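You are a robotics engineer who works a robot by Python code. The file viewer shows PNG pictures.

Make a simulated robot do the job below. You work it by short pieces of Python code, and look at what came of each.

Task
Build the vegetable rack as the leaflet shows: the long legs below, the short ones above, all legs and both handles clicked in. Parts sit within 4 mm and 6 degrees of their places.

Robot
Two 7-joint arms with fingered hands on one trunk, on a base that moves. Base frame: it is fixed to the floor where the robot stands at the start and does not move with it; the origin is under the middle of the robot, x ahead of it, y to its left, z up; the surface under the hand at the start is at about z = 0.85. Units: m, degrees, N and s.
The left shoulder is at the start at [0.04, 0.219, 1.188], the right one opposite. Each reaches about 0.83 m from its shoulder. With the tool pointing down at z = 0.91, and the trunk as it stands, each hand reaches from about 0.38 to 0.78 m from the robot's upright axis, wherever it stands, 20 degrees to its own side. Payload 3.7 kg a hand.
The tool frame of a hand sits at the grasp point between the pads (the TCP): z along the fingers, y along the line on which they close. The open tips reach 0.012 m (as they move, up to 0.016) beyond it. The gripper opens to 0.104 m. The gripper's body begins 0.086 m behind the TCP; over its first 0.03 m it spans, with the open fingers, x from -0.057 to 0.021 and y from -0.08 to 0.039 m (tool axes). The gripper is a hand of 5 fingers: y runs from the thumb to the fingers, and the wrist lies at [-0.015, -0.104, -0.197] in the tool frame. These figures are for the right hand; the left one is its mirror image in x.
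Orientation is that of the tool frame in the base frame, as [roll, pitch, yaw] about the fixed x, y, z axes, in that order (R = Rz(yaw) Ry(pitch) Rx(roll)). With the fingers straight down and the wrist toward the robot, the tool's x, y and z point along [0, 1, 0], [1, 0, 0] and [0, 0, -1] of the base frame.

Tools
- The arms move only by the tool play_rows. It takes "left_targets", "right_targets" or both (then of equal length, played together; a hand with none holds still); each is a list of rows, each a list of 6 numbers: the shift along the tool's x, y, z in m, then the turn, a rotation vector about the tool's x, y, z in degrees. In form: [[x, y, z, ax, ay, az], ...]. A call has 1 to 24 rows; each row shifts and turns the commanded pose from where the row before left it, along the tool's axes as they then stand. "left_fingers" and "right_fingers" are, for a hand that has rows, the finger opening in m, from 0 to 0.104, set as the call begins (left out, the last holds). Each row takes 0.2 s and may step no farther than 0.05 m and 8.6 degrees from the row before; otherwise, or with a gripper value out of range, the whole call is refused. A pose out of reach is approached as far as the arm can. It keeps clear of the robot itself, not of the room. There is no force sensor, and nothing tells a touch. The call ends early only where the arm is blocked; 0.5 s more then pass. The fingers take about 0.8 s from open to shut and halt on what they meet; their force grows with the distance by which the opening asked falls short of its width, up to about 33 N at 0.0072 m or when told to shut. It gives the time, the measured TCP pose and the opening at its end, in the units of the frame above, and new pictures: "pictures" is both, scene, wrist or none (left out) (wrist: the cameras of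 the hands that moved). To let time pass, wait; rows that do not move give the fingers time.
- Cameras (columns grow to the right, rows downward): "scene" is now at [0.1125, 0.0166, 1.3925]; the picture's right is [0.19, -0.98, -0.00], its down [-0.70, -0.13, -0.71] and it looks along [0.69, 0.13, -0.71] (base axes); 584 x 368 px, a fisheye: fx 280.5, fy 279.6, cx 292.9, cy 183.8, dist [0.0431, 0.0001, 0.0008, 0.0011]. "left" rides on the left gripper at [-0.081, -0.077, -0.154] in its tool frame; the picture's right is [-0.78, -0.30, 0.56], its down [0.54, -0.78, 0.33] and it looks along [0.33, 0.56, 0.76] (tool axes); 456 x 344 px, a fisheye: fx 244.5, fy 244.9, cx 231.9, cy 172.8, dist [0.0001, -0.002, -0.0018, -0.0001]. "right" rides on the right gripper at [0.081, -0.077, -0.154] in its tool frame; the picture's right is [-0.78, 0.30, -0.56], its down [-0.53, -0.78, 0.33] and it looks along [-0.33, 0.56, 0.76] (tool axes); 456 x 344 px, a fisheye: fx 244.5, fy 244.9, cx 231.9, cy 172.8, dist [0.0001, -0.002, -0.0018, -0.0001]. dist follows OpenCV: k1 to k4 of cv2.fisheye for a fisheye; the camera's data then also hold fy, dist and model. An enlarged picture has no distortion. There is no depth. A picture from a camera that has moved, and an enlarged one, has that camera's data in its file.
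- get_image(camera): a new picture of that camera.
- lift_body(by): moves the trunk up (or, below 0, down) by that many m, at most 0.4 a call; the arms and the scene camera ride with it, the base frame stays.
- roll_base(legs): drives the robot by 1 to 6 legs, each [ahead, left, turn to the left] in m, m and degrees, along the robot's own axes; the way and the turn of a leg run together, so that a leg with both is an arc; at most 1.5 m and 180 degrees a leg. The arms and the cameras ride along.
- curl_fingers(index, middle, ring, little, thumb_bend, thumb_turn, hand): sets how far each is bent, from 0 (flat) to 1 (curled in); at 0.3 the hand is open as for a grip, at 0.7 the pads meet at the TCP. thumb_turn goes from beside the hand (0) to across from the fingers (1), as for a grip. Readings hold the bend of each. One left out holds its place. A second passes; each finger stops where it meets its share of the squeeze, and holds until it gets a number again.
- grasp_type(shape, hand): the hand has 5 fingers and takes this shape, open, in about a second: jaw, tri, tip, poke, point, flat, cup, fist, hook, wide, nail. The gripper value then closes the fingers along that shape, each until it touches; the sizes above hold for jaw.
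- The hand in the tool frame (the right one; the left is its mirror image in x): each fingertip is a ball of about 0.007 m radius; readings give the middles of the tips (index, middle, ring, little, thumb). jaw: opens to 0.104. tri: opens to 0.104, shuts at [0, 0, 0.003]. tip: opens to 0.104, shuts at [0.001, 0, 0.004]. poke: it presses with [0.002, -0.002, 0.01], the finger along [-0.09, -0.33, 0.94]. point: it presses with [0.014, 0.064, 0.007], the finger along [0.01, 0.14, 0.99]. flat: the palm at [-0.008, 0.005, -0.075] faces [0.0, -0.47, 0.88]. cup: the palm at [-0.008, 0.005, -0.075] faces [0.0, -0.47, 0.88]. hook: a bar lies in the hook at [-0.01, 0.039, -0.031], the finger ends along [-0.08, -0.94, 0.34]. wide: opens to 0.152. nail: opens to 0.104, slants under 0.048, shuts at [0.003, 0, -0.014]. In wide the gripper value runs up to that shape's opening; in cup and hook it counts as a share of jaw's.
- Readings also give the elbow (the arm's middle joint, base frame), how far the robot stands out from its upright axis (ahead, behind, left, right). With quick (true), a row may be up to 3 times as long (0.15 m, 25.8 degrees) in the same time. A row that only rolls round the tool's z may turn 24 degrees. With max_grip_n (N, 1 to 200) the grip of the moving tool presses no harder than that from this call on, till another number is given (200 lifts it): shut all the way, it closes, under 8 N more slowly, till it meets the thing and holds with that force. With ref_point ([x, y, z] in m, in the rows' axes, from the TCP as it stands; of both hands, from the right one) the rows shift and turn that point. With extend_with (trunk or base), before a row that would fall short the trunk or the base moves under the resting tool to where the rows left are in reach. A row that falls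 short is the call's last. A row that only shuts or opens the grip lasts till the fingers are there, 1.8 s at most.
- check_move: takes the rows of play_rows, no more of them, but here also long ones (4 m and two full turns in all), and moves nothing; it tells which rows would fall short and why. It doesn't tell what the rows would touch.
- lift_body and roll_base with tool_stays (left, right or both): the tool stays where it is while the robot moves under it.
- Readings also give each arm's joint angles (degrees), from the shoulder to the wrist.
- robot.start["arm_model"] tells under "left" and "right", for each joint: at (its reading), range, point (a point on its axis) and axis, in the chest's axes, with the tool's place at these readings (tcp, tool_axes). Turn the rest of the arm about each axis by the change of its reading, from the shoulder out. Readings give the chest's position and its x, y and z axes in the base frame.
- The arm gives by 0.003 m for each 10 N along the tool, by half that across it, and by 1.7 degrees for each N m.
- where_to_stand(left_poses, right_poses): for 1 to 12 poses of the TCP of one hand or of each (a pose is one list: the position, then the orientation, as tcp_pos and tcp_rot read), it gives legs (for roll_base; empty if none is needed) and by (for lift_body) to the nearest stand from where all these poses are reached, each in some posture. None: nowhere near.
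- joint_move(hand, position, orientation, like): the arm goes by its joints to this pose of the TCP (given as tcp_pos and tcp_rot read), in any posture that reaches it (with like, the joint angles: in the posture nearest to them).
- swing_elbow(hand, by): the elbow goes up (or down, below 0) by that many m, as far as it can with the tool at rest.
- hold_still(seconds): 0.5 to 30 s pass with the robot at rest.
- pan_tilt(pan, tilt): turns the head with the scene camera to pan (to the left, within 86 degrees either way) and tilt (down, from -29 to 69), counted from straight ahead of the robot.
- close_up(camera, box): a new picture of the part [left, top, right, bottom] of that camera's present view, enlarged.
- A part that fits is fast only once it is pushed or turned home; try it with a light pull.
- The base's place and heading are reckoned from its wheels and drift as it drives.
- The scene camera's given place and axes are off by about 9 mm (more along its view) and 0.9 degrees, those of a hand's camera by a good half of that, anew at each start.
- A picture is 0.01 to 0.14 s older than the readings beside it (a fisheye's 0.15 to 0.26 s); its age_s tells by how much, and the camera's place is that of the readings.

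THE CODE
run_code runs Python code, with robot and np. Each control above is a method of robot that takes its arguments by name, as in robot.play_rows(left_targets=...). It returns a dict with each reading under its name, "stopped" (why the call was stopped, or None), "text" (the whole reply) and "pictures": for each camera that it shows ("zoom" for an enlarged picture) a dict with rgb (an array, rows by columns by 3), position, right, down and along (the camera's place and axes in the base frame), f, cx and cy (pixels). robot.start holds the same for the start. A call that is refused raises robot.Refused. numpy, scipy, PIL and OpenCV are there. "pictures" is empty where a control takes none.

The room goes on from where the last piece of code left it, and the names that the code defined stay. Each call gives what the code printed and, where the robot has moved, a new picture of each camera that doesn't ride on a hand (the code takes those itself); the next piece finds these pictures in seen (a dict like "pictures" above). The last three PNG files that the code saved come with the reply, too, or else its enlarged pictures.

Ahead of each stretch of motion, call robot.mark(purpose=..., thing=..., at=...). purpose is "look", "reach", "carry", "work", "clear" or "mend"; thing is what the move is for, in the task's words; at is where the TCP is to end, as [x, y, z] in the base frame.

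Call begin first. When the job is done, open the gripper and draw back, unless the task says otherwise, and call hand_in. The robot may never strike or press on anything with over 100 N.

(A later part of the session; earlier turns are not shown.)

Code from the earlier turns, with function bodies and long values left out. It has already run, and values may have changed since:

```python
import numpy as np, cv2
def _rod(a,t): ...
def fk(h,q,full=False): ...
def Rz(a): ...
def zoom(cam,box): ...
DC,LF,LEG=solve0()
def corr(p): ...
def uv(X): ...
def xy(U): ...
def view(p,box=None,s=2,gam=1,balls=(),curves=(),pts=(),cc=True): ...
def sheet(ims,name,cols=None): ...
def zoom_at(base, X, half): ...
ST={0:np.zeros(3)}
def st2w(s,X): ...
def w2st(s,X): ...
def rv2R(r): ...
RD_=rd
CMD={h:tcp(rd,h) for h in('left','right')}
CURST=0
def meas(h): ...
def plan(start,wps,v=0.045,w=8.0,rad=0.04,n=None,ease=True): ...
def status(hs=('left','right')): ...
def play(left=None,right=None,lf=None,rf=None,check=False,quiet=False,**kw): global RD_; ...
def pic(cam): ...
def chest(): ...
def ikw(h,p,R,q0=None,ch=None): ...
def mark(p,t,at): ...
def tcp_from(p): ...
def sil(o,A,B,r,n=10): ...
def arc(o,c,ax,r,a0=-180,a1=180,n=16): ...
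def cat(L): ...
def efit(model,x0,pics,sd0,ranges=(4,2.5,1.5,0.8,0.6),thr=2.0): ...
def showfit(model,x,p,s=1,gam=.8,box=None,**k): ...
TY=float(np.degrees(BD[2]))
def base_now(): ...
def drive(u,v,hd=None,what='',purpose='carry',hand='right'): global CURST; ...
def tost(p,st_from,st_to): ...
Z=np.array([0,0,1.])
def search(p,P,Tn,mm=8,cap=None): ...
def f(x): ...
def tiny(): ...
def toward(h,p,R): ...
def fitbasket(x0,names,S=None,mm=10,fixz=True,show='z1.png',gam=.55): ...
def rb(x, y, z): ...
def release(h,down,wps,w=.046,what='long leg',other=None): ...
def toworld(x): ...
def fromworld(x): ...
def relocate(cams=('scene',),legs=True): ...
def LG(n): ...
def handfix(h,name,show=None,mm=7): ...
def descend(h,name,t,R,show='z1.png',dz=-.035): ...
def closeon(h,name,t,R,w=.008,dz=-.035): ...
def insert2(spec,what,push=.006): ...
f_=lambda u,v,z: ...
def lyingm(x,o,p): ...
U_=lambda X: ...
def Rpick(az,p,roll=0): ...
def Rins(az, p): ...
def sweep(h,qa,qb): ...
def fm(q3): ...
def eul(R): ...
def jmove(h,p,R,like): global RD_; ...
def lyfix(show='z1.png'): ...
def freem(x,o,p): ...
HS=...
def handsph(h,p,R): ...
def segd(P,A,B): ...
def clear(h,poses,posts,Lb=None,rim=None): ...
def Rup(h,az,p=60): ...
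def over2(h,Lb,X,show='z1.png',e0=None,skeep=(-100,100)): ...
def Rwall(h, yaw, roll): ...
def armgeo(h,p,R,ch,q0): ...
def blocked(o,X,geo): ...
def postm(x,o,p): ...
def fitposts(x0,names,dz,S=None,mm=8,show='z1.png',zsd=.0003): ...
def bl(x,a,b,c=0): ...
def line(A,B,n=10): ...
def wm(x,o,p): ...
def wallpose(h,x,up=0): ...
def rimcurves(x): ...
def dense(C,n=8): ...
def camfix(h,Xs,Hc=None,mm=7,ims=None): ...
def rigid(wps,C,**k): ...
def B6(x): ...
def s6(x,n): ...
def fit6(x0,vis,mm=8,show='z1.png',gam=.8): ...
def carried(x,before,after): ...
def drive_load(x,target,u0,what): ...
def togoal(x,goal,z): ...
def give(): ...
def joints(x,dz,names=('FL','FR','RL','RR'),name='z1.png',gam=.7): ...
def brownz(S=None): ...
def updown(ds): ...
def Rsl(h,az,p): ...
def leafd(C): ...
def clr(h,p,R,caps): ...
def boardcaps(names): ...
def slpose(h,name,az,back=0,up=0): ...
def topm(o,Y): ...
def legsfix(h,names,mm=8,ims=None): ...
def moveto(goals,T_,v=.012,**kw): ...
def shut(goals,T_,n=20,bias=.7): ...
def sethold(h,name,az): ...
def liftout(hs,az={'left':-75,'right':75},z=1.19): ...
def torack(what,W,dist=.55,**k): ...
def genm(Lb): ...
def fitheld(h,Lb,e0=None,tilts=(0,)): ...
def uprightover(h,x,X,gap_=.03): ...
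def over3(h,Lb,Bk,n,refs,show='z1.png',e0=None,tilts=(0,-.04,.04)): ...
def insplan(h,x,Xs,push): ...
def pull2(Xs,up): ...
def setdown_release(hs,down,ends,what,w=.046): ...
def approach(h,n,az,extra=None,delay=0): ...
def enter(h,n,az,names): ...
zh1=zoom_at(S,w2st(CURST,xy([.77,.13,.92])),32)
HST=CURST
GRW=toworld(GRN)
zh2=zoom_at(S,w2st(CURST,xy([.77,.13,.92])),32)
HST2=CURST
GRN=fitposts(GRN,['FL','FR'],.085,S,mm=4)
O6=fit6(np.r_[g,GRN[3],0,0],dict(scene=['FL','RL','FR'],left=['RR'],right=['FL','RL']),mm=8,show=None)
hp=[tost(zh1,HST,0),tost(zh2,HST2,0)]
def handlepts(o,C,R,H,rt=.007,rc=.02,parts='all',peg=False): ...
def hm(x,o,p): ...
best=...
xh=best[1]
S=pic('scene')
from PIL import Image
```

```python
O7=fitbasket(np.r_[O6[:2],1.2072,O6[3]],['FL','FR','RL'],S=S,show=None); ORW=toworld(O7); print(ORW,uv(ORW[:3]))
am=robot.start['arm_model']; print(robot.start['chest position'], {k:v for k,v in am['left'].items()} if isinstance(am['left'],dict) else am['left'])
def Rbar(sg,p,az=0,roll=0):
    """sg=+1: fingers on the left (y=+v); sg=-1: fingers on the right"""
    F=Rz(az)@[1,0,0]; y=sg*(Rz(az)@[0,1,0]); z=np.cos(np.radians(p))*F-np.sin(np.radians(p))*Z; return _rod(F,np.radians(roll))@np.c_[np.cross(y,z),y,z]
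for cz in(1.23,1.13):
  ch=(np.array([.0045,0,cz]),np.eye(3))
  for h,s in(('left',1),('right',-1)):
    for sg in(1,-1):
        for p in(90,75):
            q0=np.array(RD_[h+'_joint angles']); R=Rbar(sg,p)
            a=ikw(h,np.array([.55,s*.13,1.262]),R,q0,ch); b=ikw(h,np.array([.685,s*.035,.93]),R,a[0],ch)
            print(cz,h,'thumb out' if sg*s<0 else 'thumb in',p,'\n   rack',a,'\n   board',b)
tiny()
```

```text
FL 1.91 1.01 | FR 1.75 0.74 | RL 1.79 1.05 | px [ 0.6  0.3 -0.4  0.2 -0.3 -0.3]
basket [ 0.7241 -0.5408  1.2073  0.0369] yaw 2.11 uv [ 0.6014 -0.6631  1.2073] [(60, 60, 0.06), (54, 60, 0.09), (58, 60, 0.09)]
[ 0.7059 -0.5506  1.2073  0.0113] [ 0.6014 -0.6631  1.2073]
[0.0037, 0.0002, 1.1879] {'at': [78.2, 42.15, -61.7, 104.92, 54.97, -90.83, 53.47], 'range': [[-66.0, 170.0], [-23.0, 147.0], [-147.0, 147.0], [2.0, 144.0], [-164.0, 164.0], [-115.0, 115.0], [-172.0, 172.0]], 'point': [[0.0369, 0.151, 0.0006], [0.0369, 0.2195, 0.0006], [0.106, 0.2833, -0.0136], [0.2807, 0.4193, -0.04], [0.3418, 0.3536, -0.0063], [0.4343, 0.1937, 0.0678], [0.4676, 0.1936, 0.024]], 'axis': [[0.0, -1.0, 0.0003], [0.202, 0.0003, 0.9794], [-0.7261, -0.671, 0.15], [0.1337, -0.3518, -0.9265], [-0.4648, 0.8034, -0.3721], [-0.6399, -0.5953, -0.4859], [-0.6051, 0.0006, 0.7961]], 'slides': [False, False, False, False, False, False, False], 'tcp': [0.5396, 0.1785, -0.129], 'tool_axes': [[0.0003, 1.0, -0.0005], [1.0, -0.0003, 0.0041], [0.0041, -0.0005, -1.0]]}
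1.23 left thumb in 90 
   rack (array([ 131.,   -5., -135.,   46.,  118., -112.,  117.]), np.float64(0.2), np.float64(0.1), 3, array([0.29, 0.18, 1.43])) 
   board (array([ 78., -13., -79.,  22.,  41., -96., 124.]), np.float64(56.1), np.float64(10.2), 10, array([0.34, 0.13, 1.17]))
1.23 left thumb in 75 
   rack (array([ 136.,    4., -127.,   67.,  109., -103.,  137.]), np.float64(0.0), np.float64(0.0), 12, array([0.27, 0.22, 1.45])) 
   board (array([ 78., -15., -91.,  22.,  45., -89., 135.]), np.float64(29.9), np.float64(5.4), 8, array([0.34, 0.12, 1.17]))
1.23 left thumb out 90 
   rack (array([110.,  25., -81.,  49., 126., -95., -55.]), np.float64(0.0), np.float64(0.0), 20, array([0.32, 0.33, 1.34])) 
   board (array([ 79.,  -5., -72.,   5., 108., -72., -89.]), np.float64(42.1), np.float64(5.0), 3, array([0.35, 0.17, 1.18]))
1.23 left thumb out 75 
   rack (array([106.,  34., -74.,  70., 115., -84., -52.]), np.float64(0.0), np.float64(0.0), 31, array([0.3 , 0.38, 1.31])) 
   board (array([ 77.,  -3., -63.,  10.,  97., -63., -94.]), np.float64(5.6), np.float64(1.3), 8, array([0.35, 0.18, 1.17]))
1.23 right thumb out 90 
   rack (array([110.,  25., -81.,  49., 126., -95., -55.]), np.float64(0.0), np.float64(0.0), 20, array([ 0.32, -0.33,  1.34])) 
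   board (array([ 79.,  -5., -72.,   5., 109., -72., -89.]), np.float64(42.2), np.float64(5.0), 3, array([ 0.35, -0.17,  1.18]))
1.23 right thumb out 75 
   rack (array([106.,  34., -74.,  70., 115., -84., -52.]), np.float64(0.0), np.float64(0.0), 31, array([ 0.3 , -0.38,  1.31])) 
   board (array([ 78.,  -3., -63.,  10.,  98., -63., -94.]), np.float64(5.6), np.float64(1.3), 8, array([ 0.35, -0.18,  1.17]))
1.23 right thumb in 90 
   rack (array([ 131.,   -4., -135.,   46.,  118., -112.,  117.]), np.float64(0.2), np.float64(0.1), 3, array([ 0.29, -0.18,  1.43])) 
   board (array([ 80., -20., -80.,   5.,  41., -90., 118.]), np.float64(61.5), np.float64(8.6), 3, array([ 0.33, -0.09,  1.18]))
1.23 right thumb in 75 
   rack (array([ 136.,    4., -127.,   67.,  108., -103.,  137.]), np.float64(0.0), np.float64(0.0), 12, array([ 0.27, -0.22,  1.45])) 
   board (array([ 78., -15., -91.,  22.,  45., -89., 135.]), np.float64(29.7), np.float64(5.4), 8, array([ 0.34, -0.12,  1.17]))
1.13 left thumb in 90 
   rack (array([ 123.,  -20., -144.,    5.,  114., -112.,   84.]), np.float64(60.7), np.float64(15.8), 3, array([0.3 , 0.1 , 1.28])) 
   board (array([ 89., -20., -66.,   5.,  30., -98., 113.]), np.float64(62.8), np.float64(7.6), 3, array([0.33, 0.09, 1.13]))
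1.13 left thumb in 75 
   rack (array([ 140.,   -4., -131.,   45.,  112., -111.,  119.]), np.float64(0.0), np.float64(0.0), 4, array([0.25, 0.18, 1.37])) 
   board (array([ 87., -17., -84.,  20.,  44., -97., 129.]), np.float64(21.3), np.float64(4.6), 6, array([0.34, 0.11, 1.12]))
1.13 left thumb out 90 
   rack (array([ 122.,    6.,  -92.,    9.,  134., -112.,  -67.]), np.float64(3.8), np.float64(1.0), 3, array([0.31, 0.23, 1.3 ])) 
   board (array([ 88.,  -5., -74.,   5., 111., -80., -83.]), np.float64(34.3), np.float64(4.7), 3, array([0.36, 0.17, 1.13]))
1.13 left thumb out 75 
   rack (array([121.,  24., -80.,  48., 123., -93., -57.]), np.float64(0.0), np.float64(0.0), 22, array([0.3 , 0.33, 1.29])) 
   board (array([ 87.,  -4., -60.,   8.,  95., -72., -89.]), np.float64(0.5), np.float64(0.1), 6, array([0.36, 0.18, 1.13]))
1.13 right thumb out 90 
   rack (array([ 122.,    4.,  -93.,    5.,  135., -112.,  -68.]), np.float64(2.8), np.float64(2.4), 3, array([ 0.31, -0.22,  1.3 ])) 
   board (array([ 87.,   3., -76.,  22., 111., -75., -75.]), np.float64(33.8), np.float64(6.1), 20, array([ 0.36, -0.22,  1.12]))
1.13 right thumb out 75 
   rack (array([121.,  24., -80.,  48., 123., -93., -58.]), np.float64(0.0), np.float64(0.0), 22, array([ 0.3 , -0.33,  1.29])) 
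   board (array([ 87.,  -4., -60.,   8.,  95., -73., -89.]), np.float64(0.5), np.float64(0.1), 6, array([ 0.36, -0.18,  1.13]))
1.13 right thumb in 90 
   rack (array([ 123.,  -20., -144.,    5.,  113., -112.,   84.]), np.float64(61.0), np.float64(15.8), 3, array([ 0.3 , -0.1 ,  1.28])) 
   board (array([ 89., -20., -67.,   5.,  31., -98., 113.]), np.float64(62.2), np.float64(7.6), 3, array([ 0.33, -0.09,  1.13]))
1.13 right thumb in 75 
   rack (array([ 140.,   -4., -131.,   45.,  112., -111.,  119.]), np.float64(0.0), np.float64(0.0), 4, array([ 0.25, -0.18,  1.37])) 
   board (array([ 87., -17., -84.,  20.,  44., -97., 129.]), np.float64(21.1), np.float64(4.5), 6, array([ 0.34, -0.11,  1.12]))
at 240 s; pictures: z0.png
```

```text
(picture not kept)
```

```python
print(HS.round(3))
HW=[np.r_[xh[0:2],xh[6]+xh[7]],np.r_[xh[3:5],xh[6]+xh[7]]]   # bar middles, world: left, right
def armpts(h,q,ch):
    c,C=ch; J=np.array(fk(h,q,True)[2]); J=c+J@C.T
    return np.vstack([np.linspace(J[3],J[5],8),J[6]])
ub=.08
for vb in(.13,.2):
  ch=(xy([ub+.0045,vb,1.23]),Rz(TY))
  for h,sg,X in(('right',1,HW[0]),('left',-1,HW[1])):
    for p,roll in((65,0),(60,0),(60,-10 if h=='right' else 5),(55,0)):
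        R=Rbar(sg,p,TY,roll); a=ikw(h,X,R,np.array([90,20,-70,50,100,-70,-70.]),ch); A=armpts(h,a[0],ch); Cs,r=handsph(h,X,R)
        print(vb,h,p,roll,a[:4],'arm-leaflet',leafd(A).min().round(3),'hand',(leafd(Cs)-r).min().round(3),'wrist uv',uv(A[-1]).round(3),uv(A[-2]).round(3))
ch=(np.array([.0045,0,1.23]),np.eye(3))
for x in(.45,.5,.55):
    print(x,ikw('left',np.array([x,.13,1.29]),Rbar(-1,60),RD_['left_joint angles'],ch))
tiny()
```

```text
[[ 0.006  0.015  0.     0.009]
 [-0.011  0.015  0.     0.009]
 [-0.028  0.01   0.     0.009]
 [-0.043  0.01  -0.012  0.009]
 [ 0.    -0.018  0.     0.009]
 [ 0.006  0.035 -0.04   0.012]
 [-0.014  0.04  -0.04   0.012]
 [-0.044  0.032 -0.045  0.012]
 [ 0.    -0.035 -0.035  0.012]
 [ 0.    -0.055 -0.075  0.022]
 [ 0.     0.02  -0.09   0.022]
 [-0.035  0.02  -0.09   0.022]
 [-0.035 -0.03  -0.11   0.025]
 [ 0.    -0.03  -0.12   0.025]
 [-0.015 -0.07  -0.16   0.04 ]
 [-0.015 -0.104 -0.197  0.05 ]
 [-0.015 -0.13  -0.235  0.055]
 [ 0.085 -0.083 -0.162  0.026]
 [ 0.045 -0.09  -0.18   0.015]]
0.13 right 65 0 (array([ 76.,  -7., -69.,  16.,  98., -51., -91.]), np.float64(0.0), np.float64(0.0), 14) arm-leaflet 0.067 hand 0.001 wrist uv [0.72  0.093 1.078] [0.702 0.06  1.118]
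0.13 right 60 0 (array([ 72.,   1., -70.,  33.,  90., -46., -82.]), np.float64(0.0), np.float64(0.0), 24) arm-leaflet 0.06 hand 0.003 wrist uv [0.709 0.086 1.069] [0.687 0.054 1.107]
0.13 right 60 -10 (array([ 76.,  -4., -78.,  28.,  87., -48., -77.]), np.float64(0.0), np.float64(0.0), 19) arm-leaflet 0.093 hand 0.043 wrist uv [0.708 0.114 1.078] [0.686 0.088 1.122]
0.13 right 55 0 (array([ 69.,   4., -70.,  42.,  83., -41., -77.]), np.float64(0.0), np.float64(0.0), 27) arm-leaflet 0.068 hand 0.01 wrist uv [0.694 0.094 1.059] [0.669 0.061 1.096]
0.13 left 65 0 (array([ 76.,  -8., -70.,  13., 100., -51., -92.]), np.float64(0.0), np.float64(0.0), 11) arm-leaflet 0.188 hand 0.098 wrist uv [0.721 0.171 1.071] [0.702 0.203 1.111]
0.13 left 60 0 (array([ 72.,  -0., -70.,  33.,  91., -45., -82.]), np.float64(0.0), np.float64(0.0), 23) arm-leaflet 0.178 hand 0.095 wrist uv [0.706 0.163 1.07 ] [0.684 0.197 1.108]
0.13 left 60 5 (array([ 75.,  -2., -75.,  30.,  89., -46., -79.]), np.float64(0.0), np.float64(0.0), 21) arm-leaflet 0.171 hand 0.091 wrist uv [0.71  0.156 1.08 ] [0.687 0.185 1.12 ]
0.13 left 55 0 (array([ 70.,   4., -70.,  42.,  84., -40., -77.]), np.float64(0.0), np.float64(0.0), 27) arm-leaflet 0.179 hand 0.093 wrist uv [0.697 0.166 1.07 ] [0.671 0.199 1.105]
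0.2 right 65 0 (array([ 71.,   6., -60.,  33.,  88., -56., -87.]), np.float64(0.0), np.float64(0.0), 29) arm-leaflet 0.067 hand 0.001 wrist uv [0.72  0.094 1.079] [0.702 0.061 1.119]
0.2 right 60 0 (array([ 68.,  10., -61.,  43.,  84., -51., -83.]), np.float64(0.0), np.float64(0.0), 33) arm-leaflet 0.07 hand 0.003 wrist uv [0.707 0.096 1.073] [0.685 0.063 1.112]
0.2 right 60 -10 (array([ 72.,   8., -69.,  41.,  79., -53., -77.]), np.float64(0.0), np.float64(0.0), 31) arm-leaflet 0.091 hand 0.043 wrist uv [0.709 0.112 1.079] [0.687 0.087 1.123]
0.2 right 55 0 (array([ 65.,  14., -62.,  50.,  82., -46., -81.]), np.float64(0.0), np.float64(0.0), 37) arm-leaflet 0.064 hand 0.01 wrist uv [0.695 0.086 1.06 ] [0.67  0.053 1.096]
0.2 left 65 0 (array([ 77., -20., -78.,   5., 112., -47., -97.]), np.float64(38.7), np.float64(6.0), 3) arm-leaflet 0.163 hand 0.098 wrist uv [0.691 0.151 1.073] [0.674 0.187 1.11 ]
0.2 left 60 0 (array([ 77., -19., -78.,   5., 107., -42., -94.]), np.float64(4.6), np.float64(0.9), 3) arm-leaflet 0.178 hand 0.095 wrist uv [0.7   0.164 1.072] [0.678 0.197 1.109]
0.2 left 60 5 (array([ 78., -20., -82.,   5., 108., -44., -95.]), np.float64(12.7), np.float64(4.1), 3) arm-leaflet 0.168 hand 0.091 wrist uv [0.697 0.155 1.079] [0.675 0.187 1.118]
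0.2 left 55 0 (array([ 75., -11., -81.,  22.,  98., -36., -83.]), np.float64(0.0), np.float64(0.0), 12) arm-leaflet 0.179 hand 0.093 wrist uv [0.697 0.165 1.067] [0.671 0.198 1.103]
0.45 (array([108.,  50., -66., 106., 108., -76., -36.]), np.float64(0.0), np.float64(0.0), 38, array([0.25, 0.45, 1.31]))
0.5 (array([107.,  45., -68.,  95., 107., -76., -43.]), np.float64(0.0), np.float64(0.0), 39, array([0.27, 0.43, 1.31]))
0.55 (array([106.,  39., -68.,  82., 105., -77., -51.]), np.float64(0.0), np.float64(0.0), 38, array([0.29, 0.41, 1.31]))
at 240 s; pictures: z0.png
```

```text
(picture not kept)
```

```python
HD=RD_['robot x, y, heading'][2]
RH={'left':lambda az:Rbar(-1,60,az,10),'right':lambda az:Rbar(1,60,az,-12)}
ps={}
for h,s in(('left',1),('right',-1)):
    p,R=CMD[h]; p=p+[0,0,.003]
    ps[h]=[(p,R)]*3+plan((p,R),[(p-R[:,2]*.025+[0,0,.04],None,.022),(rb(.5,s*.15,1.295),RH[h](HD))],v=.04,rad=.03)
N=max(map(len,ps.values()))
for k in range(N):
    (a,ra),(b,rb_)=[handsph(h,*ps[h][min(k,len(ps[h])-1)]) for h in('left','right')]
    d=(np.linalg.norm(a[:,None]-b[None],axis=2)-ra[:,None]-rb_[None]).min()
    print(k,round(d,3),(a[:,2]-ra).min().round(3),(b[:,2]-rb_).min().round(3))
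play(**ps,check=True); tiny()
```

```text
0 0.102 1.172 1.173
1 0.102 1.172 1.173
2 0.102 1.172 1.173
3 0.104 1.184 1.186
4 0.108 1.205 1.207
5 0.112 1.223 1.225
6 0.111 1.236 1.237
7 0.107 1.243 1.244
8 0.107 1.248 1.249
9 0.113 1.254 1.254
10 0.123 1.258 1.257
11 0.134 1.261 1.26
12 0.131 1.264 1.263
13 0.131 1.268 1.266
14 0.135 1.271 1.27
15 0.141 1.274 1.272
16 0.149 1.276 1.274
17 0.16 1.278 1.276
18 0.171 1.28 1.278
19 0.178 1.28 1.279
20 0.18 1.28 1.28
21 rows: every row is in reach
left fingertips at the last pose, as now bent (base frame): [[0.669, -0.435, 1.286], [0.684, -0.434, 1.295], [0.696, -0.433, 1.306], [0.703, -0.435, 1.324], [0.671, -0.424, 1.292]]
right fingertips at the last pose, as now bent (base frame): [[0.718, -0.721, 1.288], [0.732, -0.717, 1.297], [0.744, -0.714, 1.31], [0.75, -0.71, 1.327], [0.724, -0.731, 1.295]]
at 240 s; pictures: scene, z0.png
```

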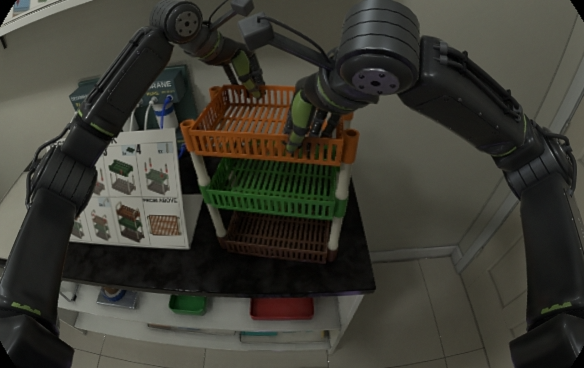

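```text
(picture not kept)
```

```python
mark('clear','orange basket',ps['right'][-1][0])
play(**ps,lf=.04,rf=.04)
S=pic('scene'); O7=fitbasket(O7,['FL','FR','RL','RR'],S=S,fixz=False); ORW=toworld(O7)
```

```text
left t=244.8 [ 0.6709 -0.4322  1.2947] [-169.0, -29.0, 5.2] w 0.0397 meas-cmd mm [ -2.1 -10.   -0.3] deg [-0.5  0.5  0.4] q [96.6, 34.1, -46.1, 92.6, 91.2, -99.5, -41.4]
right t=244.8 [ 0.7225 -0.7235  1.2954] [-166.8, 29.2, -163.4] w 0.0383 meas-cmd mm [-4.2 -6.1  0.4] deg [ 0.5  0.2 -0.3] q [98.9, 36.9, -49.5, 93.2, 93.4, -98.7, -42.7]
FL 2.01 1.04 | FR 1.98 0.84 | RL 1.77 1.12 | RR 1.84 0.95 | px [-0.2  0.8 -0.4 -0.4  0.3 -0.3  0.4 -0.1]
basket [ 0.7245 -0.541   1.2068  0.0376] yaw 2.16 uv [ 0.6018 -0.6634  1.2068] [(60, 60, 0.07), (56, 60, 0.07), (56, 60, 0.09), (55, 60, 0.06)]
at 245 s; pictures: scene, z1.png
```

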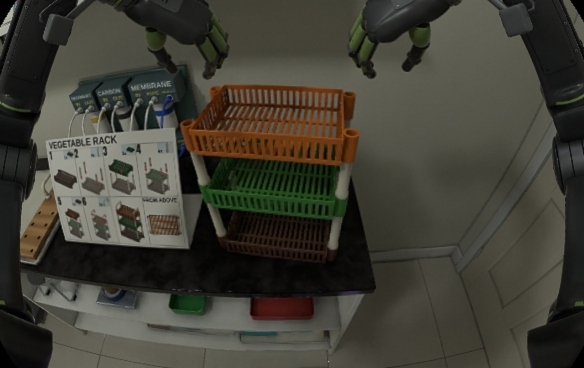

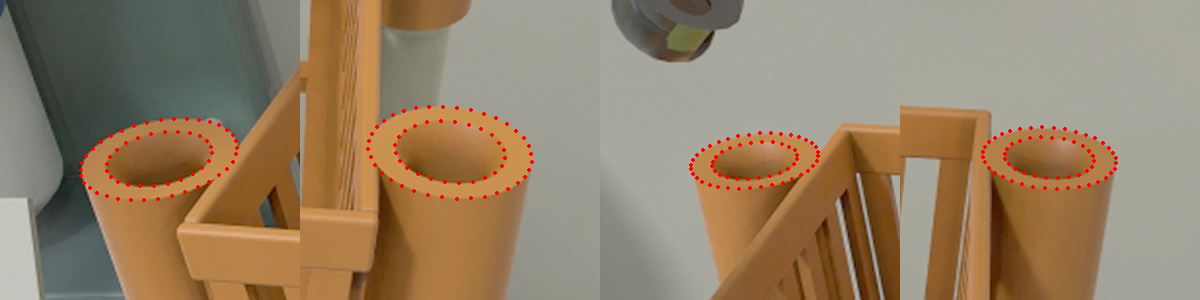

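```python
joints(O7,-.05,name='z1.png')
p=zoom('scene',[55,130,205,260]); view(p,None,1.6,.8).save('z2.png')
print(robot.get_image(camera='scene').get('left_tcp_pos'))
```

```text
None
at 245 s; pictures: z1.png, z2.png
```

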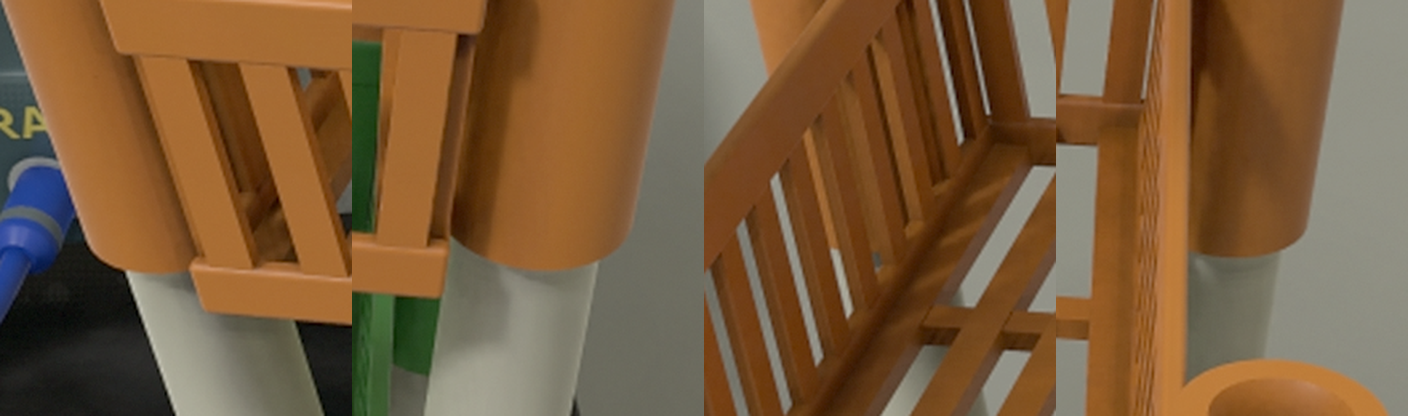

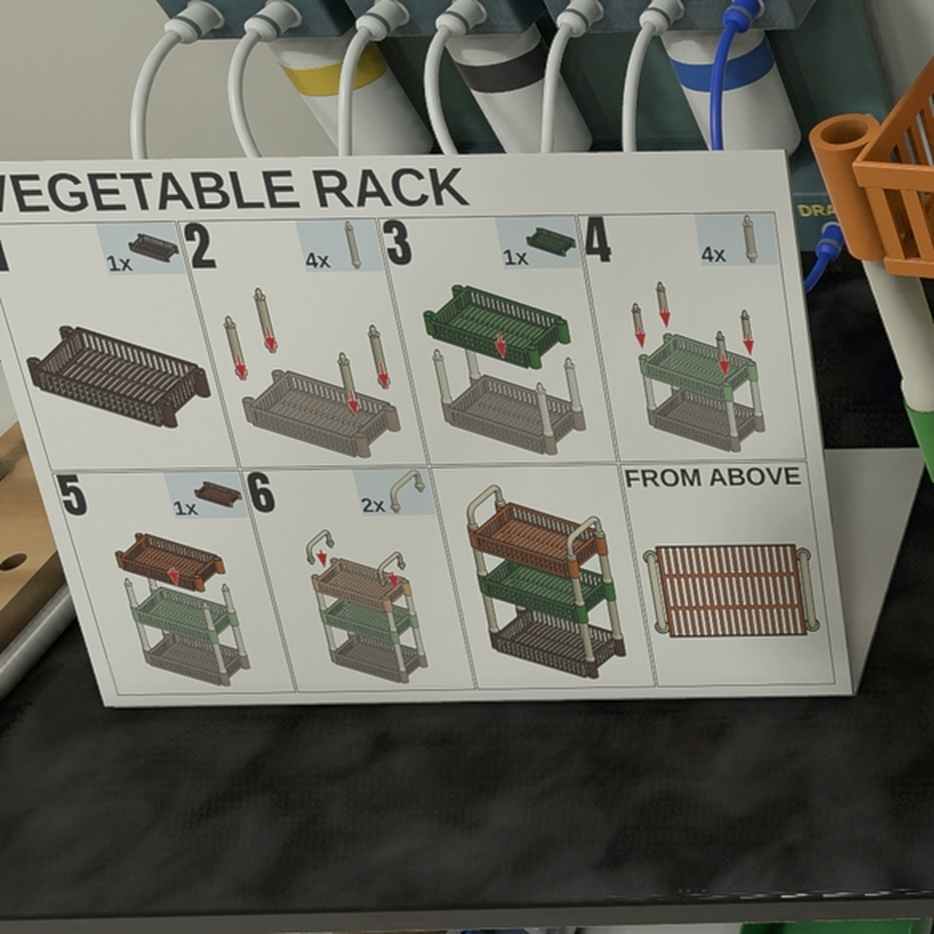

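```python
print(uv(base_now()[0]),base_now()[1])
r=drive(.075,.135,TY,what='handles',purpose='reach'); HD=RD_['robot x, y, heading'][2]
S=relocate(legs=False); print(uv(base_now()[0]),base_now()[1]); status(CMD)
def hmodel(x,o,p): return handlepts(o,np.r_[x[:2],xh[6]+x[3]],Rz(np.degrees(x[2])),xh[7])
ims=[]
for i in(0,1):
    x=np.r_[w2st(CURST,HW[i])[:2],xh[2+3*i]-ST[CURST][2],0]; p=zoom_at(S,np.r_[x[:2],.91],30); ims.append(showfit(hmodel,x,p,1,.7))
sheet(ims,'z1.png')
```

```text
[ 0.072  -0.6781  0.    ] 8.83188737439608
legs [[-0.004  0.813  1.008]] odo [0.0602, 0.1485, 10.6] chest [0.0636, 0.1477, 1.227] [0.982, 0.1888, -0.003] t 250.1
scene leaflet matches [(153, 5.2), (224, 6.1)]
station 12 [-0.0092  0.0072] -1.528499063369973 rms 0.26
[0.0804 0.1424 0.    ] 9.071500936630027
left t=250.1 [0.5195 0.3786 1.2945] [-168.9, -29.1, 5.6] w 0.0397 meas-cmd mm [ -2.  -10.   -0.3] deg [-0.5  0.5  0.4] q [96.6, 34.1, -46.1, 92.6, 91.2, -99.5, -41.3]
right t=250.1 [0.5733 0.0874 1.2943] [-166.9, 29.1, -163.2] w 0.0383 meas-cmd mm [-4.1 -6.1  0.4] deg [ 0.5  0.2 -0.3] q [98.9, 36.9, -49.5, 93.2, 93.4, -98.7, -42.5]
at 250 s; pictures: scene, z1.png
```

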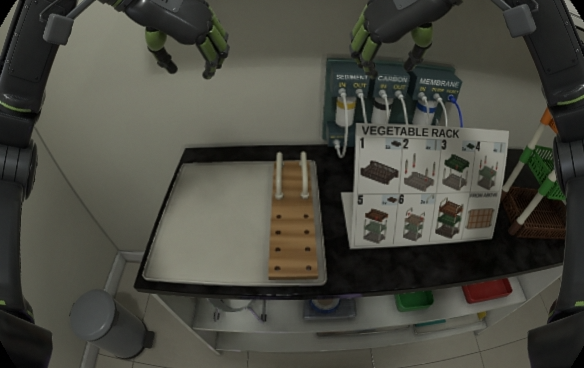

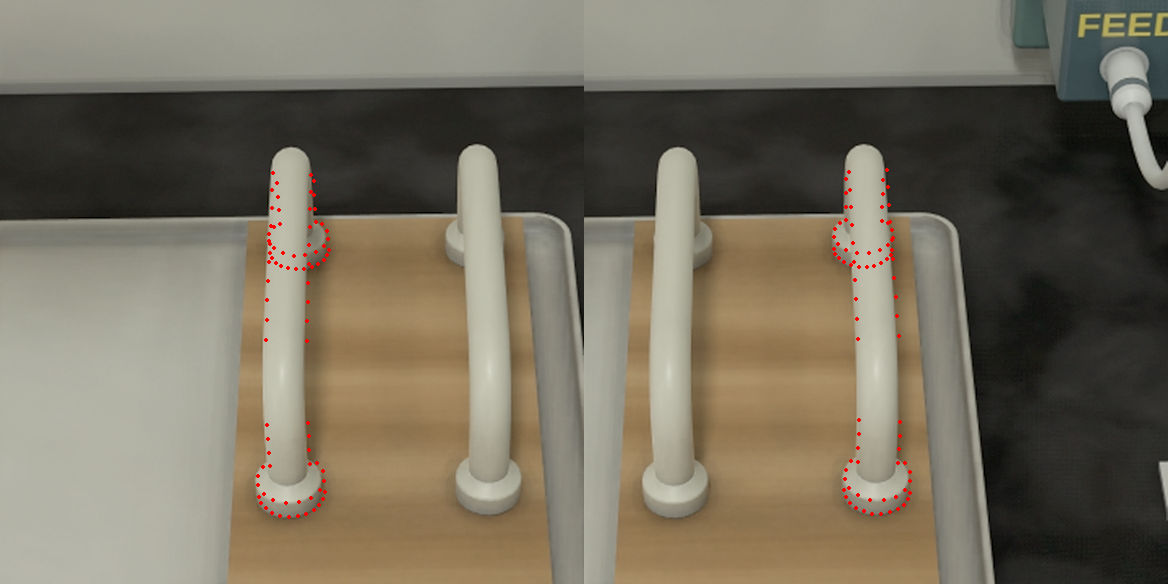

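```python
for h in CMD: CMD[h]=meas(h)
HS_=[]
for i in(0,1):
    x=np.r_[w2st(CURST,HW[i])[:2],xh[2+3*i]-ST[CURST][2],0]; p=zoom_at(S,np.r_[x[:2],.91],30)
    x,info=efit(hmodel,x,[p],[.004,.004,.02,.0002],ranges=(2,1,.6),thr=.4); HS_.append(x); print(x,np.degrees(x[2]),U_(np.r_[x[:2],0]),info)
BAR=lambda x:np.r_[x[:2],xh[6]+xh[7]+x[3]]
def grasp_pose(h,x):
    R=RH[h](np.degrees(x[2])); return BAR(x)-R@[.001*(1 if h=='right' else -1),0,.002],R
def survey(ps,step=1):
    N=max(map(len,ps.values())); q={h:np.array(RD_[h+'_joint angles']) for h in CMD}; ch=chest()
    for k in range(0,N,step):
        P={h:(ps[h][min(k,len(ps[h])-1)] if h in ps else CMD[h]) for h in CMD}; sp={}; lf_={}; mg={}
        for h in CMD:
            C,r=handsph(h,*P[h]); a=ikw(h,*P[h],q[h]); q[h]=a[0]; A=armpts(h,a[0],ch); mg[h]=(a[1],a[3])
            sp[h]=(np.vstack([C,A]),np.r_[r,[.045]*len(A)]); lf_[h]=(leafd(st2w(CURST,sp[h][0]))-sp[h][1]).min()
        d=(np.linalg.norm(sp['left'][0][:,None]-sp['right'][0][None],axis=2)-sp['left'][1][:,None]-sp['right'][1][None]).min()
        print(k,'hands %.3f'%d,'leaflet %.3f %.3f'%(lf_['left'],lf_['right']),[(float(a),b) for a,b in mg.values()])
g,R=grasp_pose('right',HS_[0]); F=Rz(HD)@[1,0,0]
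pre=g+[0,0,.05]-F*.015
ps={'right':plan(CMD['right'],[(rb(.57,0,1.17),None),(pre,R)],v=.045,rad=.06),'left':plan(CMD['left'],[(rb(.55,.22,1.16),None)],v=.03)}
survey(ps); play(**ps,check=True); tiny()
```

```text
[ 0.7332  0.3059  0.1965 -0.    ] 11.260611058897108 [0.7713 0.164  0.    ] [(67, 84, 0.11)]
[ 0.7469  0.2372  0.1957 -0.0001] 11.214975198056866 [0.7711 0.0939 0.    ] [(70, 84, 0.12)]
0 hands 0.175 leaflet 0.331 0.196 [(0.0, 36), (0.0, 35)]
1 hands 0.165 leaflet 0.325 0.179 [(0.0, 37), (0.0, 37)]
2 hands 0.148 leaflet 0.321 0.156 [(0.0, 38), (0.0, 40)]
3 hands 0.131 leaflet 0.319 0.138 [(0.0, 39), (0.0, 42)]
4 hands 0.114 leaflet 0.320 0.132 [(0.0, 41), (0.0, 44)]
5 hands 0.106 leaflet 0.323 0.129 [(0.0, 42), (0.0, 44)]
6 hands 0.098 leaflet 0.325 0.128 [(0.0, 42), (0.0, 41)]
7 hands 0.097 leaflet 0.325 0.113 [(0.0, 42), (0.0, 38)]
8 hands 0.110 leaflet 0.325 0.105 [(0.0, 42), (0.0, 34)]
9 hands 0.133 leaflet 0.325 0.099 [(0.0, 42), (0.0, 30)]
10 hands 0.145 leaflet 0.325 0.078 [(0.0, 42), (0.0, 27)]
11 hands 0.148 leaflet 0.325 0.075 [(0.0, 42), (0.0, 25)]
12 rows: every row is in reach
left fingertips at the last pose, as now bent (base frame): [[0.564, 0.44, 1.149], [0.578, 0.441, 1.157], [0.59, 0.441, 1.168], [0.599, 0.437, 1.186], [0.557, 0.493, 1.162]]
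right fingertips at the last pose, as now bent (base frame): [[0.711, 0.326, 0.97], [0.725, 0.33, 0.979], [0.737, 0.336, 0.99], [0.742, 0.342, 1.007], [0.726, 0.275, 0.986]]
at 250 s; pictures: scene, z0.png
```

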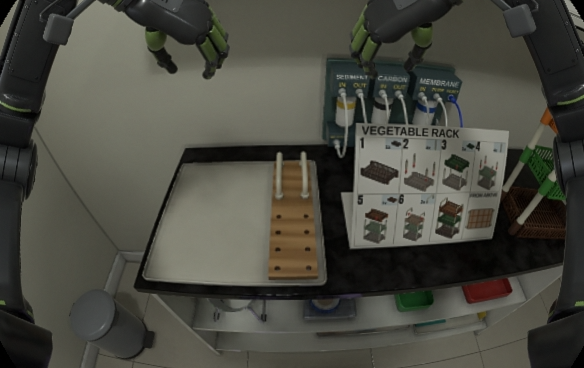

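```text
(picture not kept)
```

```python
mark('reach','handle',g)
play(**ps)
Hc=pic('right'); t,Rc=tcp_from(Hc); print(t,(t-CMD['right'][0])*1000, RD_['right_fingertips'])
P=np.vstack([hmodel(x,corr(Hc)['position'],Hc)[0] for x in HS_])
view(Hc,None,2.4,.7,pts=P).save('z1.png')
```

```text
left t=253.5 [0.5605 0.465  1.1591] [-168.9, -29.1, 5.6] w 0.0397 meas-cmd mm [ 0.2 -0.9 -0.9] deg [ 0. -0.  0.] q [77.1, 45.5, -45.5, 93.5, 86.5, -87.4, -58.9]
right t=253.5 [0.7222 0.3009 0.9816] [-166.2, 29.3, -162.1] w 0.0383 meas-cmd mm [ 3.9 -2.7 -0.4] deg [-0.  -0.  -0.2] q [76.3, 1.5, -66.7, 44.6, 70.4, -59.2, -65.8]
[0.7211 0.2994 0.9808] [ 2.8315 -4.2454 -1.2558] [[0.0057, 0.0276, 0.0047], [-0.0111, 0.0271, 0.0039], [-0.0281, 0.0276, 0.0002], [-0.042, 0.0285, -0.0123], [0.0008, -0.0279, 0.0031]]
at 253 s; pictures: scene, z1.png
```

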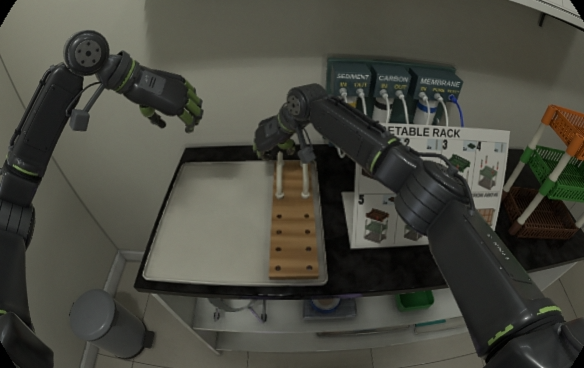

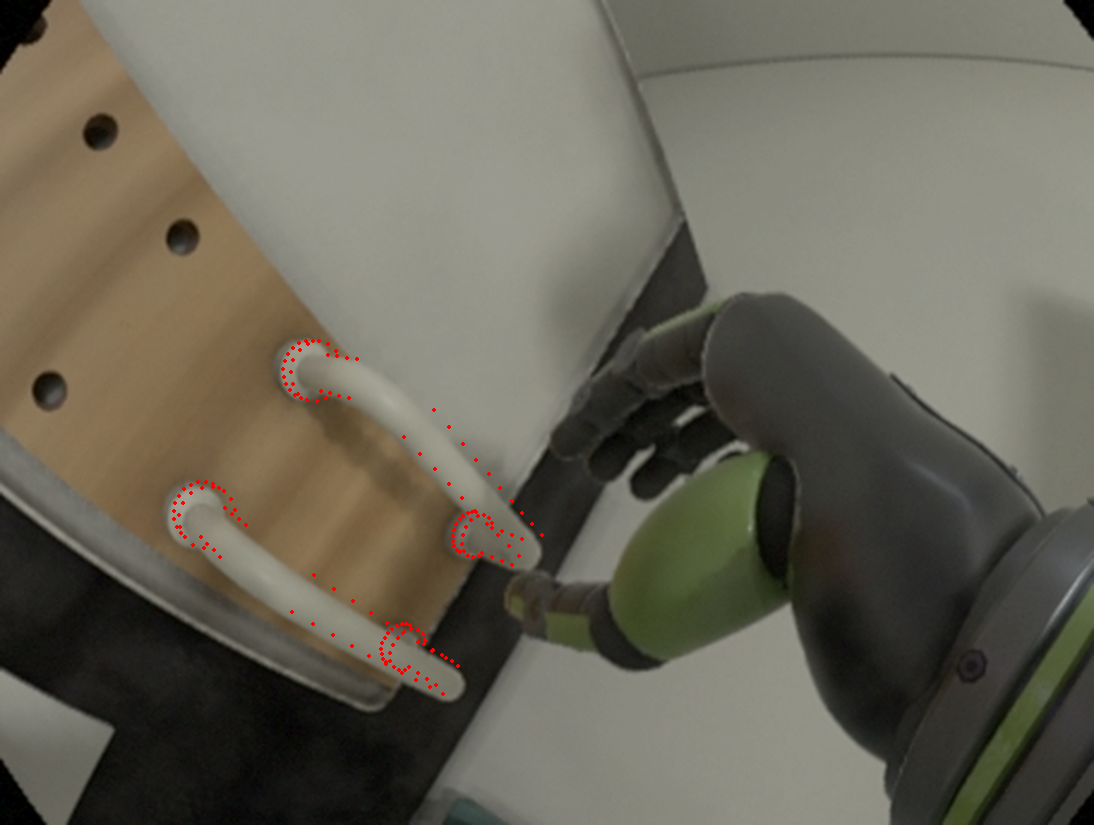

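```python
def both(x,o,p):  # x: offset(3), yaw, H, rc
    xx=HS_[p['i']]; return handlepts(o,np.r_[xx[:2],xh[6]]+x[:3],Rz(np.degrees(xx[2]+x[3])),x[4],rc=.025)
pz=[]
for i in(0,1):
    p=zoom_at(Hc,np.r_[HS_[i][:2],.912],75); p['i']=i; pz.append(p)
x0=np.array([0,0,0,0,xh[7]])
s=[search(p,*both(x0,corr(p)['position'],p),6) for p in pz]; print(s)
x,info=efit(both,x0,pz,[.004,.004,.004,.01,.003],ranges=(4,2.5,1.5,1,.6),thr=.4); print(x*1000,info)
sheet([showfit(both,x,p,1.4,.7) for p in pz],'z1.png')
```

```text
[(array([-12.,   1.]), np.float64(1.5959341645289236), np.float64(1.5363563231794641)), (array([-14.,   2.]), np.float64(1.5666661280317238), np.float64(1.4228424586266042))]
[-2.1902 -3.4493 -0.5817 -1.3784 54.2971] [(77, 84, 0.09), (64, 84, 0.1)]
at 253 s; pictures: z1.png
```

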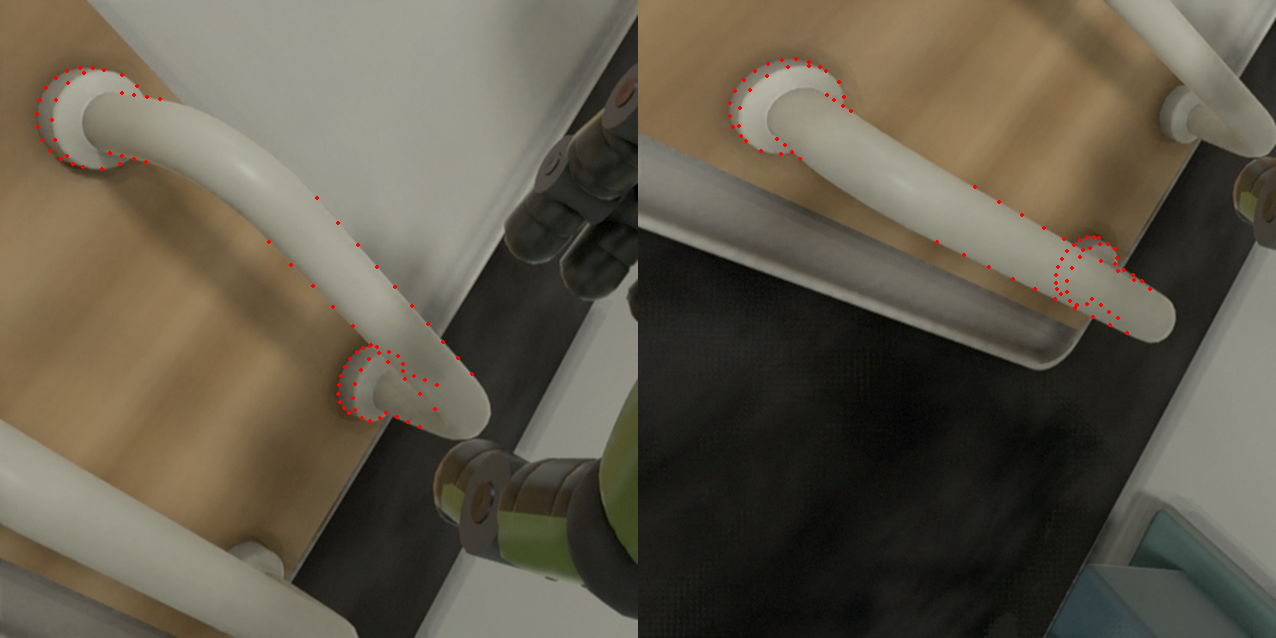

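```python
eR=x[:3].copy(); g,R=grasp_pose('right',HS_[0]); gc=toward('right',g+eR,R)
mark('reach','handle',g)
play(right=plan(CMD['right'],[(gc[0]+[0,0,.02],gc[1]),gc],v=.018,rad=.01))
Hc=pic('right'); t,Rc=tcp_from(Hc)
pz=[]
for i in(0,):
    p=zoom_at(Hc,np.r_[HS_[i][:2],.912],90); p['i']=i; pz.append(p)
x,info=efit(both,np.r_[eR,0,xh[7]],pz,[.002,.002,.002,.01,.0002],ranges=(2.5,1.5,1,.6),thr=.4); print(x*1000,info)
print('bar middle in tool',Rc.T@(BAR(HS_[0])+x[:3]-t)*1000)
tips=t+np.array(RD_['right_fingertips'])@Rc.T
view(pz[0],None,1.8,.7,pts=both(x,corr(Hc)['position'],pz[0])[0],balls=[(a,.007) for a in tips]).save('z1.png')
```

```text
right t=255.4 [0.7304 0.3072 0.9322] [-166.3, 29.5, -161.6] w 0.0383 meas-cmd mm [ 2.4  0.  -0.5] deg [ 0.2 -0.3  0.1] q [75.1, -3.1, -72.3, 32.2, 78.0, -51.5, -74.3]
[-0.6168 -4.4466  0.5083 -1.7005 54.2399] [(77, 84, 0.1)]
bar middle in tool [ 0.3964 -2.6131  2.7497]
at 255 s; pictures: scene, z1.png
```

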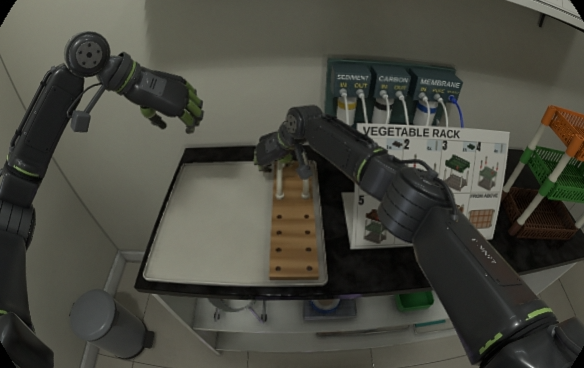

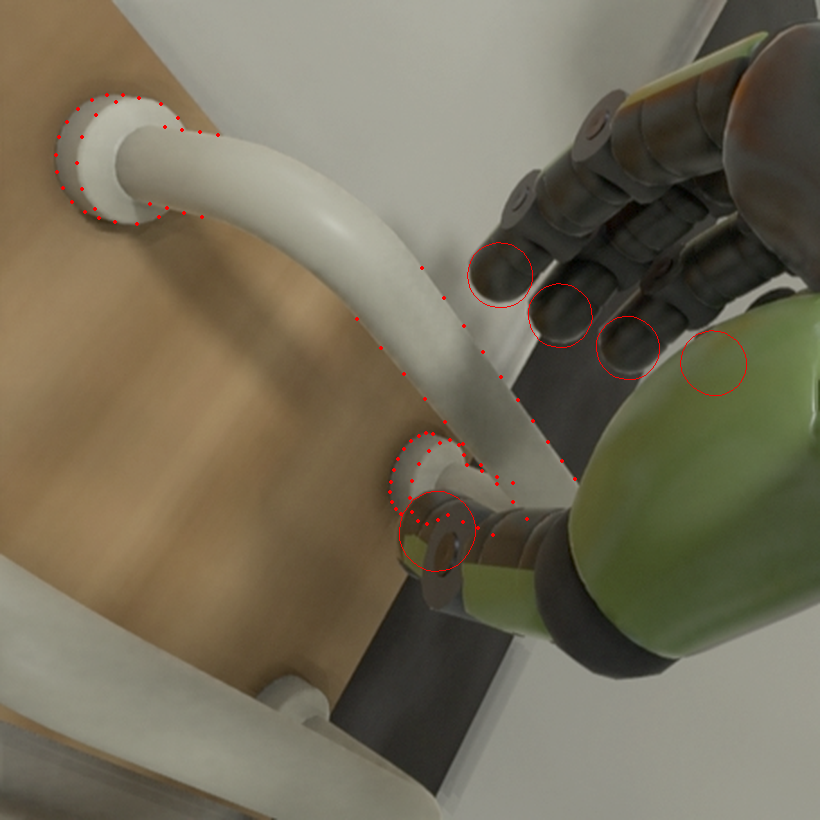

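```python
p,R=CMD['right']; p=p+R@[-.0004,-.0018,.0005]
play(right=[(p,R)]*6,rf=0.0,max_grip_n=9); print(RD_['right_fingertips'])
def inhand_model(h):
    def m(x,o,p):   # x: shift(3) and turn(3) of the handle about the bar's middle, from p['nom']
        B,Q=p['nom']; Q=rv2R(x[3:6])@Q; return handlepts(o,B+x[:3]-Q[:,2]*xh[7],Q,xh[7],rc=.025,peg=p.get('peg',False))
    return m
hm=inhand_model('right'); HH={}
def fit_inhand(h,nom,sd=(.002,.03),peg=False,ranges=(2.5,1.5,1,.6),Hc=None,store=True):
    Hc=Hc or pic(h); t,Rc=tcp_from(Hc); B,Q=t+Rc@nom[0],Rc@nom[1]
    p=zoom_at(Hc,B-Q[:,2]*.025,95); p['nom']=(B,Q); p['peg']=peg
    x,info=efit(hm,np.zeros(6),[p],[sd[0]]*3+[sd[1]]*3,ranges=ranges,thr=.4); B2=B+x[:3]; Q2=rv2R(x[3:])@Q
    if store: HH[h]=(Rc.T@(B2-t),Rc.T@Q2)
    print(h,'bar in tool',(Rc.T@(B2-t)*1000).round(1),'turned (roll,pitch,yaw)',np.degrees(Q.T@x[3:]).round(1),'world rpy',np.round(eul(Q2),1),info)
    return showfit(hm,x,p,1.5,.7)
fit_inhand('right',(np.array([.0008,-.0008,.0022]),R.T@Rz(np.degrees(HS_[0][2])))).save('z1.png')
```

```text
right t=257.0 [0.7304 0.3045 0.9326] [-166.2, 29.2, -161.6] w 0.0076 meas-cmd mm [ 1.4 -1.  -0.2] deg [-0.  0.  0.] q [76.4, -2.1, -76.6, 33.2, 82.0, -50.5, -73.7]
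[[0.0064, 0.0108, 0.0043], [-0.0114, 0.0101, 0.0045], [-0.0276, 0.0047, -0.0005], [-0.0421, 0.0064, -0.012], [0.0004, -0.013, 0.0023]]
right bar in tool [ 0.5 -1.4  3.1] turned (roll,pitch,yaw) [1.9 0.  0.2] world rpy [ 1.8  0.1 11.4] [(66, 84, 0.1)]
at 257 s; pictures: scene, z1.png
```

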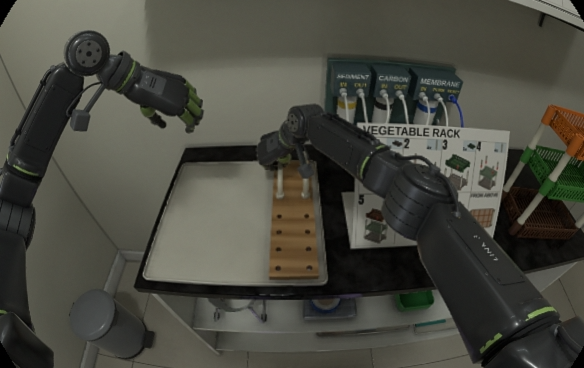

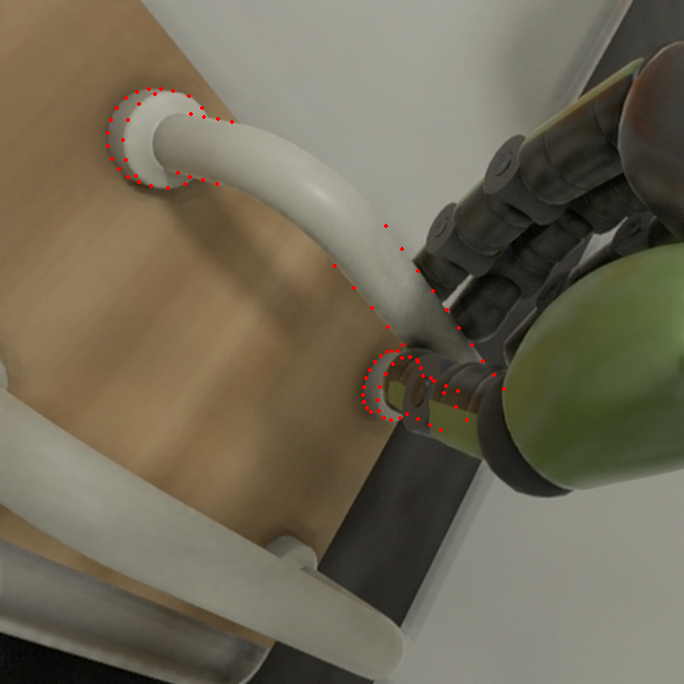

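```python
p,R=CMD['right']; gl,Rl=grasp_pose('left',HS_[1]); prel=gl+[0,0,.05]-F*.015
pr=plan((p,R),[(p+[0,0,.035],None,.012),(p+[0,0,.1]-F*.02,None),(rb(.58,-.04,1.22),None),(rb(.55,-.13,1.315),RH['right'](HD))],v=.042,rad=.04)
pl=[CMD['left']]*8+plan(CMD['left'],[(rb(.63,.08,1.05),None),(prel,Rl)],v=.04,rad=.06)
ps={'left':pl,'right':pr}; survey(ps); play(**ps,check=True); tiny()
```

```text
0 hands 0.162 leaflet 0.325 0.059 [(0.0, 42), (0.0, 21)]
1 hands 0.159 leaflet 0.325 0.065 [(0.0, 42), (0.0, 21)]
2 hands 0.157 leaflet 0.325 0.066 [(0.0, 42), (0.0, 22)]
3 hands 0.143 leaflet 0.325 0.079 [(0.0, 42), (0.0, 23)]
4 hands 0.138 leaflet 0.325 0.093 [(0.0, 42), (0.0, 27)]
5 hands 0.117 leaflet 0.325 0.107 [(0.0, 42), (0.0, 30)]
6 hands 0.109 leaflet 0.325 0.103 [(0.0, 42), (0.0, 35)]
7 hands 0.112 leaflet 0.325 0.111 [(0.0, 42), (0.0, 38)]
8 hands 0.116 leaflet 0.315 0.112 [(0.0, 43), (0.0, 42)]
9 hands 0.107 leaflet 0.289 0.120 [(0.0, 44), (0.0, 43)]
10 hands 0.105 leaflet 0.258 0.134 [(0.0, 46), (0.0, 41)]
11 hands 0.131 leaflet 0.227 0.151 [(0.0, 48), (0.0, 39)]
12 hands 0.170 leaflet 0.199 0.174 [(0.0, 49), (0.0, 36)]
13 hands 0.184 leaflet 0.172 0.191 [(0.0, 50), (0.0, 34)]
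14 hands 0.175 leaflet 0.143 0.198 [(0.0, 44), (0.0, 33)]
15 hands 0.154 leaflet 0.114 0.198 [(0.0, 38), (0.0, 33)]
16 hands 0.137 leaflet 0.087 0.198 [(0.0, 32), (0.0, 33)]
17 hands 0.127 leaflet 0.069 0.198 [(0.0, 26), (0.0, 33)]
18 hands 0.125 leaflet 0.063 0.198 [(0.0, 24), (0.0, 33)]
19 rows: every row is in reach
left fingertips at the last pose, as now bent (base frame): [[0.736, 0.208, 0.971], [0.75, 0.21, 0.979], [0.762, 0.209, 0.99], [0.771, 0.206, 1.007], [0.729, 0.262, 0.984]]
right fingertips at the last pose, as now bent (base frame): [[0.62, 0.129, 1.307], [0.634, 0.133, 1.315], [0.647, 0.133, 1.328], [0.652, 0.139, 1.345], [0.629, 0.108, 1.316]]
at 257 s; pictures: scene, z0.png
```

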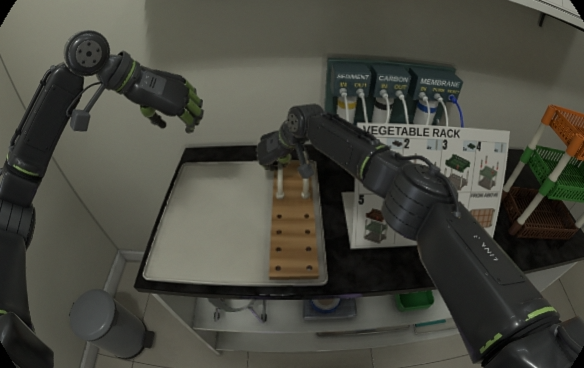

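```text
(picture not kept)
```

```python
mark('carry','handle',pr[-1][0])
play(**ps); print(RD_['right_fingertips'])
a=fit_inhand('right',HH['right'],sd=(.002,.06),peg=True,ranges=(4,2.5,1.5,1,.6))
Hc=pic('left'); p=zoom_at(Hc,np.r_[HS_[1][:2],.912],75); p['i']=1
x0=np.array([0,0,0,0,xh[7]]); print(search(p,*both(x0,corr(p)['position'],p),8))
x,info=efit(both,x0,[p],[.004,.004,.003,.01,.0002],ranges=(5,4,2.5,1.5,1,.6),thr=.4); print(x*1000,info)
sheet([a,showfit(both,x,p,1.5,.7)],'z1.png')
```

```text
left t=262.0 [0.7353 0.2329 0.9806] [-168.3, -29.3, 5.5] w 0.0397 meas-cmd mm [ 3.2 -1.1 -1.4] deg [0.1 0.2 0.1] q [75.3, -0.7, -63.7, 42.5, 68.5, -58.6, -65.7]
right t=262.0 [0.6235 0.1218 1.3134] [-166.4, 29.1, -162.6] w 0.0059 meas-cmd mm [-1.2 -0.1 -1.6] deg [0.1 0.2 0. ] q [110.3, 30.9, -66.1, 75.8, 98.5, -90.1, -51.2]
[[0.0064, 0.0108, 0.0043], [-0.0106, 0.0091, 0.0035], [-0.0281, 0.0041, 0.0002], [-0.0423, 0.0064, -0.0117], [0.0013, -0.0129, 0.0037]]
right bar in tool [ 0.9 -0.5  2.9] turned (roll,pitch,yaw) [-0.6  2.4 -2.5] world rpy [1.3 2.7 8. ] [(67, 92, 0.14)]
(array([-4.,  2.]), np.float64(1.9504654508489616), np.float64(1.563008684296527))
[ 1.3681  0.064   0.9355  1.2523 54.3458] [(77, 84, 0.07)]
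at 262 s; pictures: scene, z1.png
```

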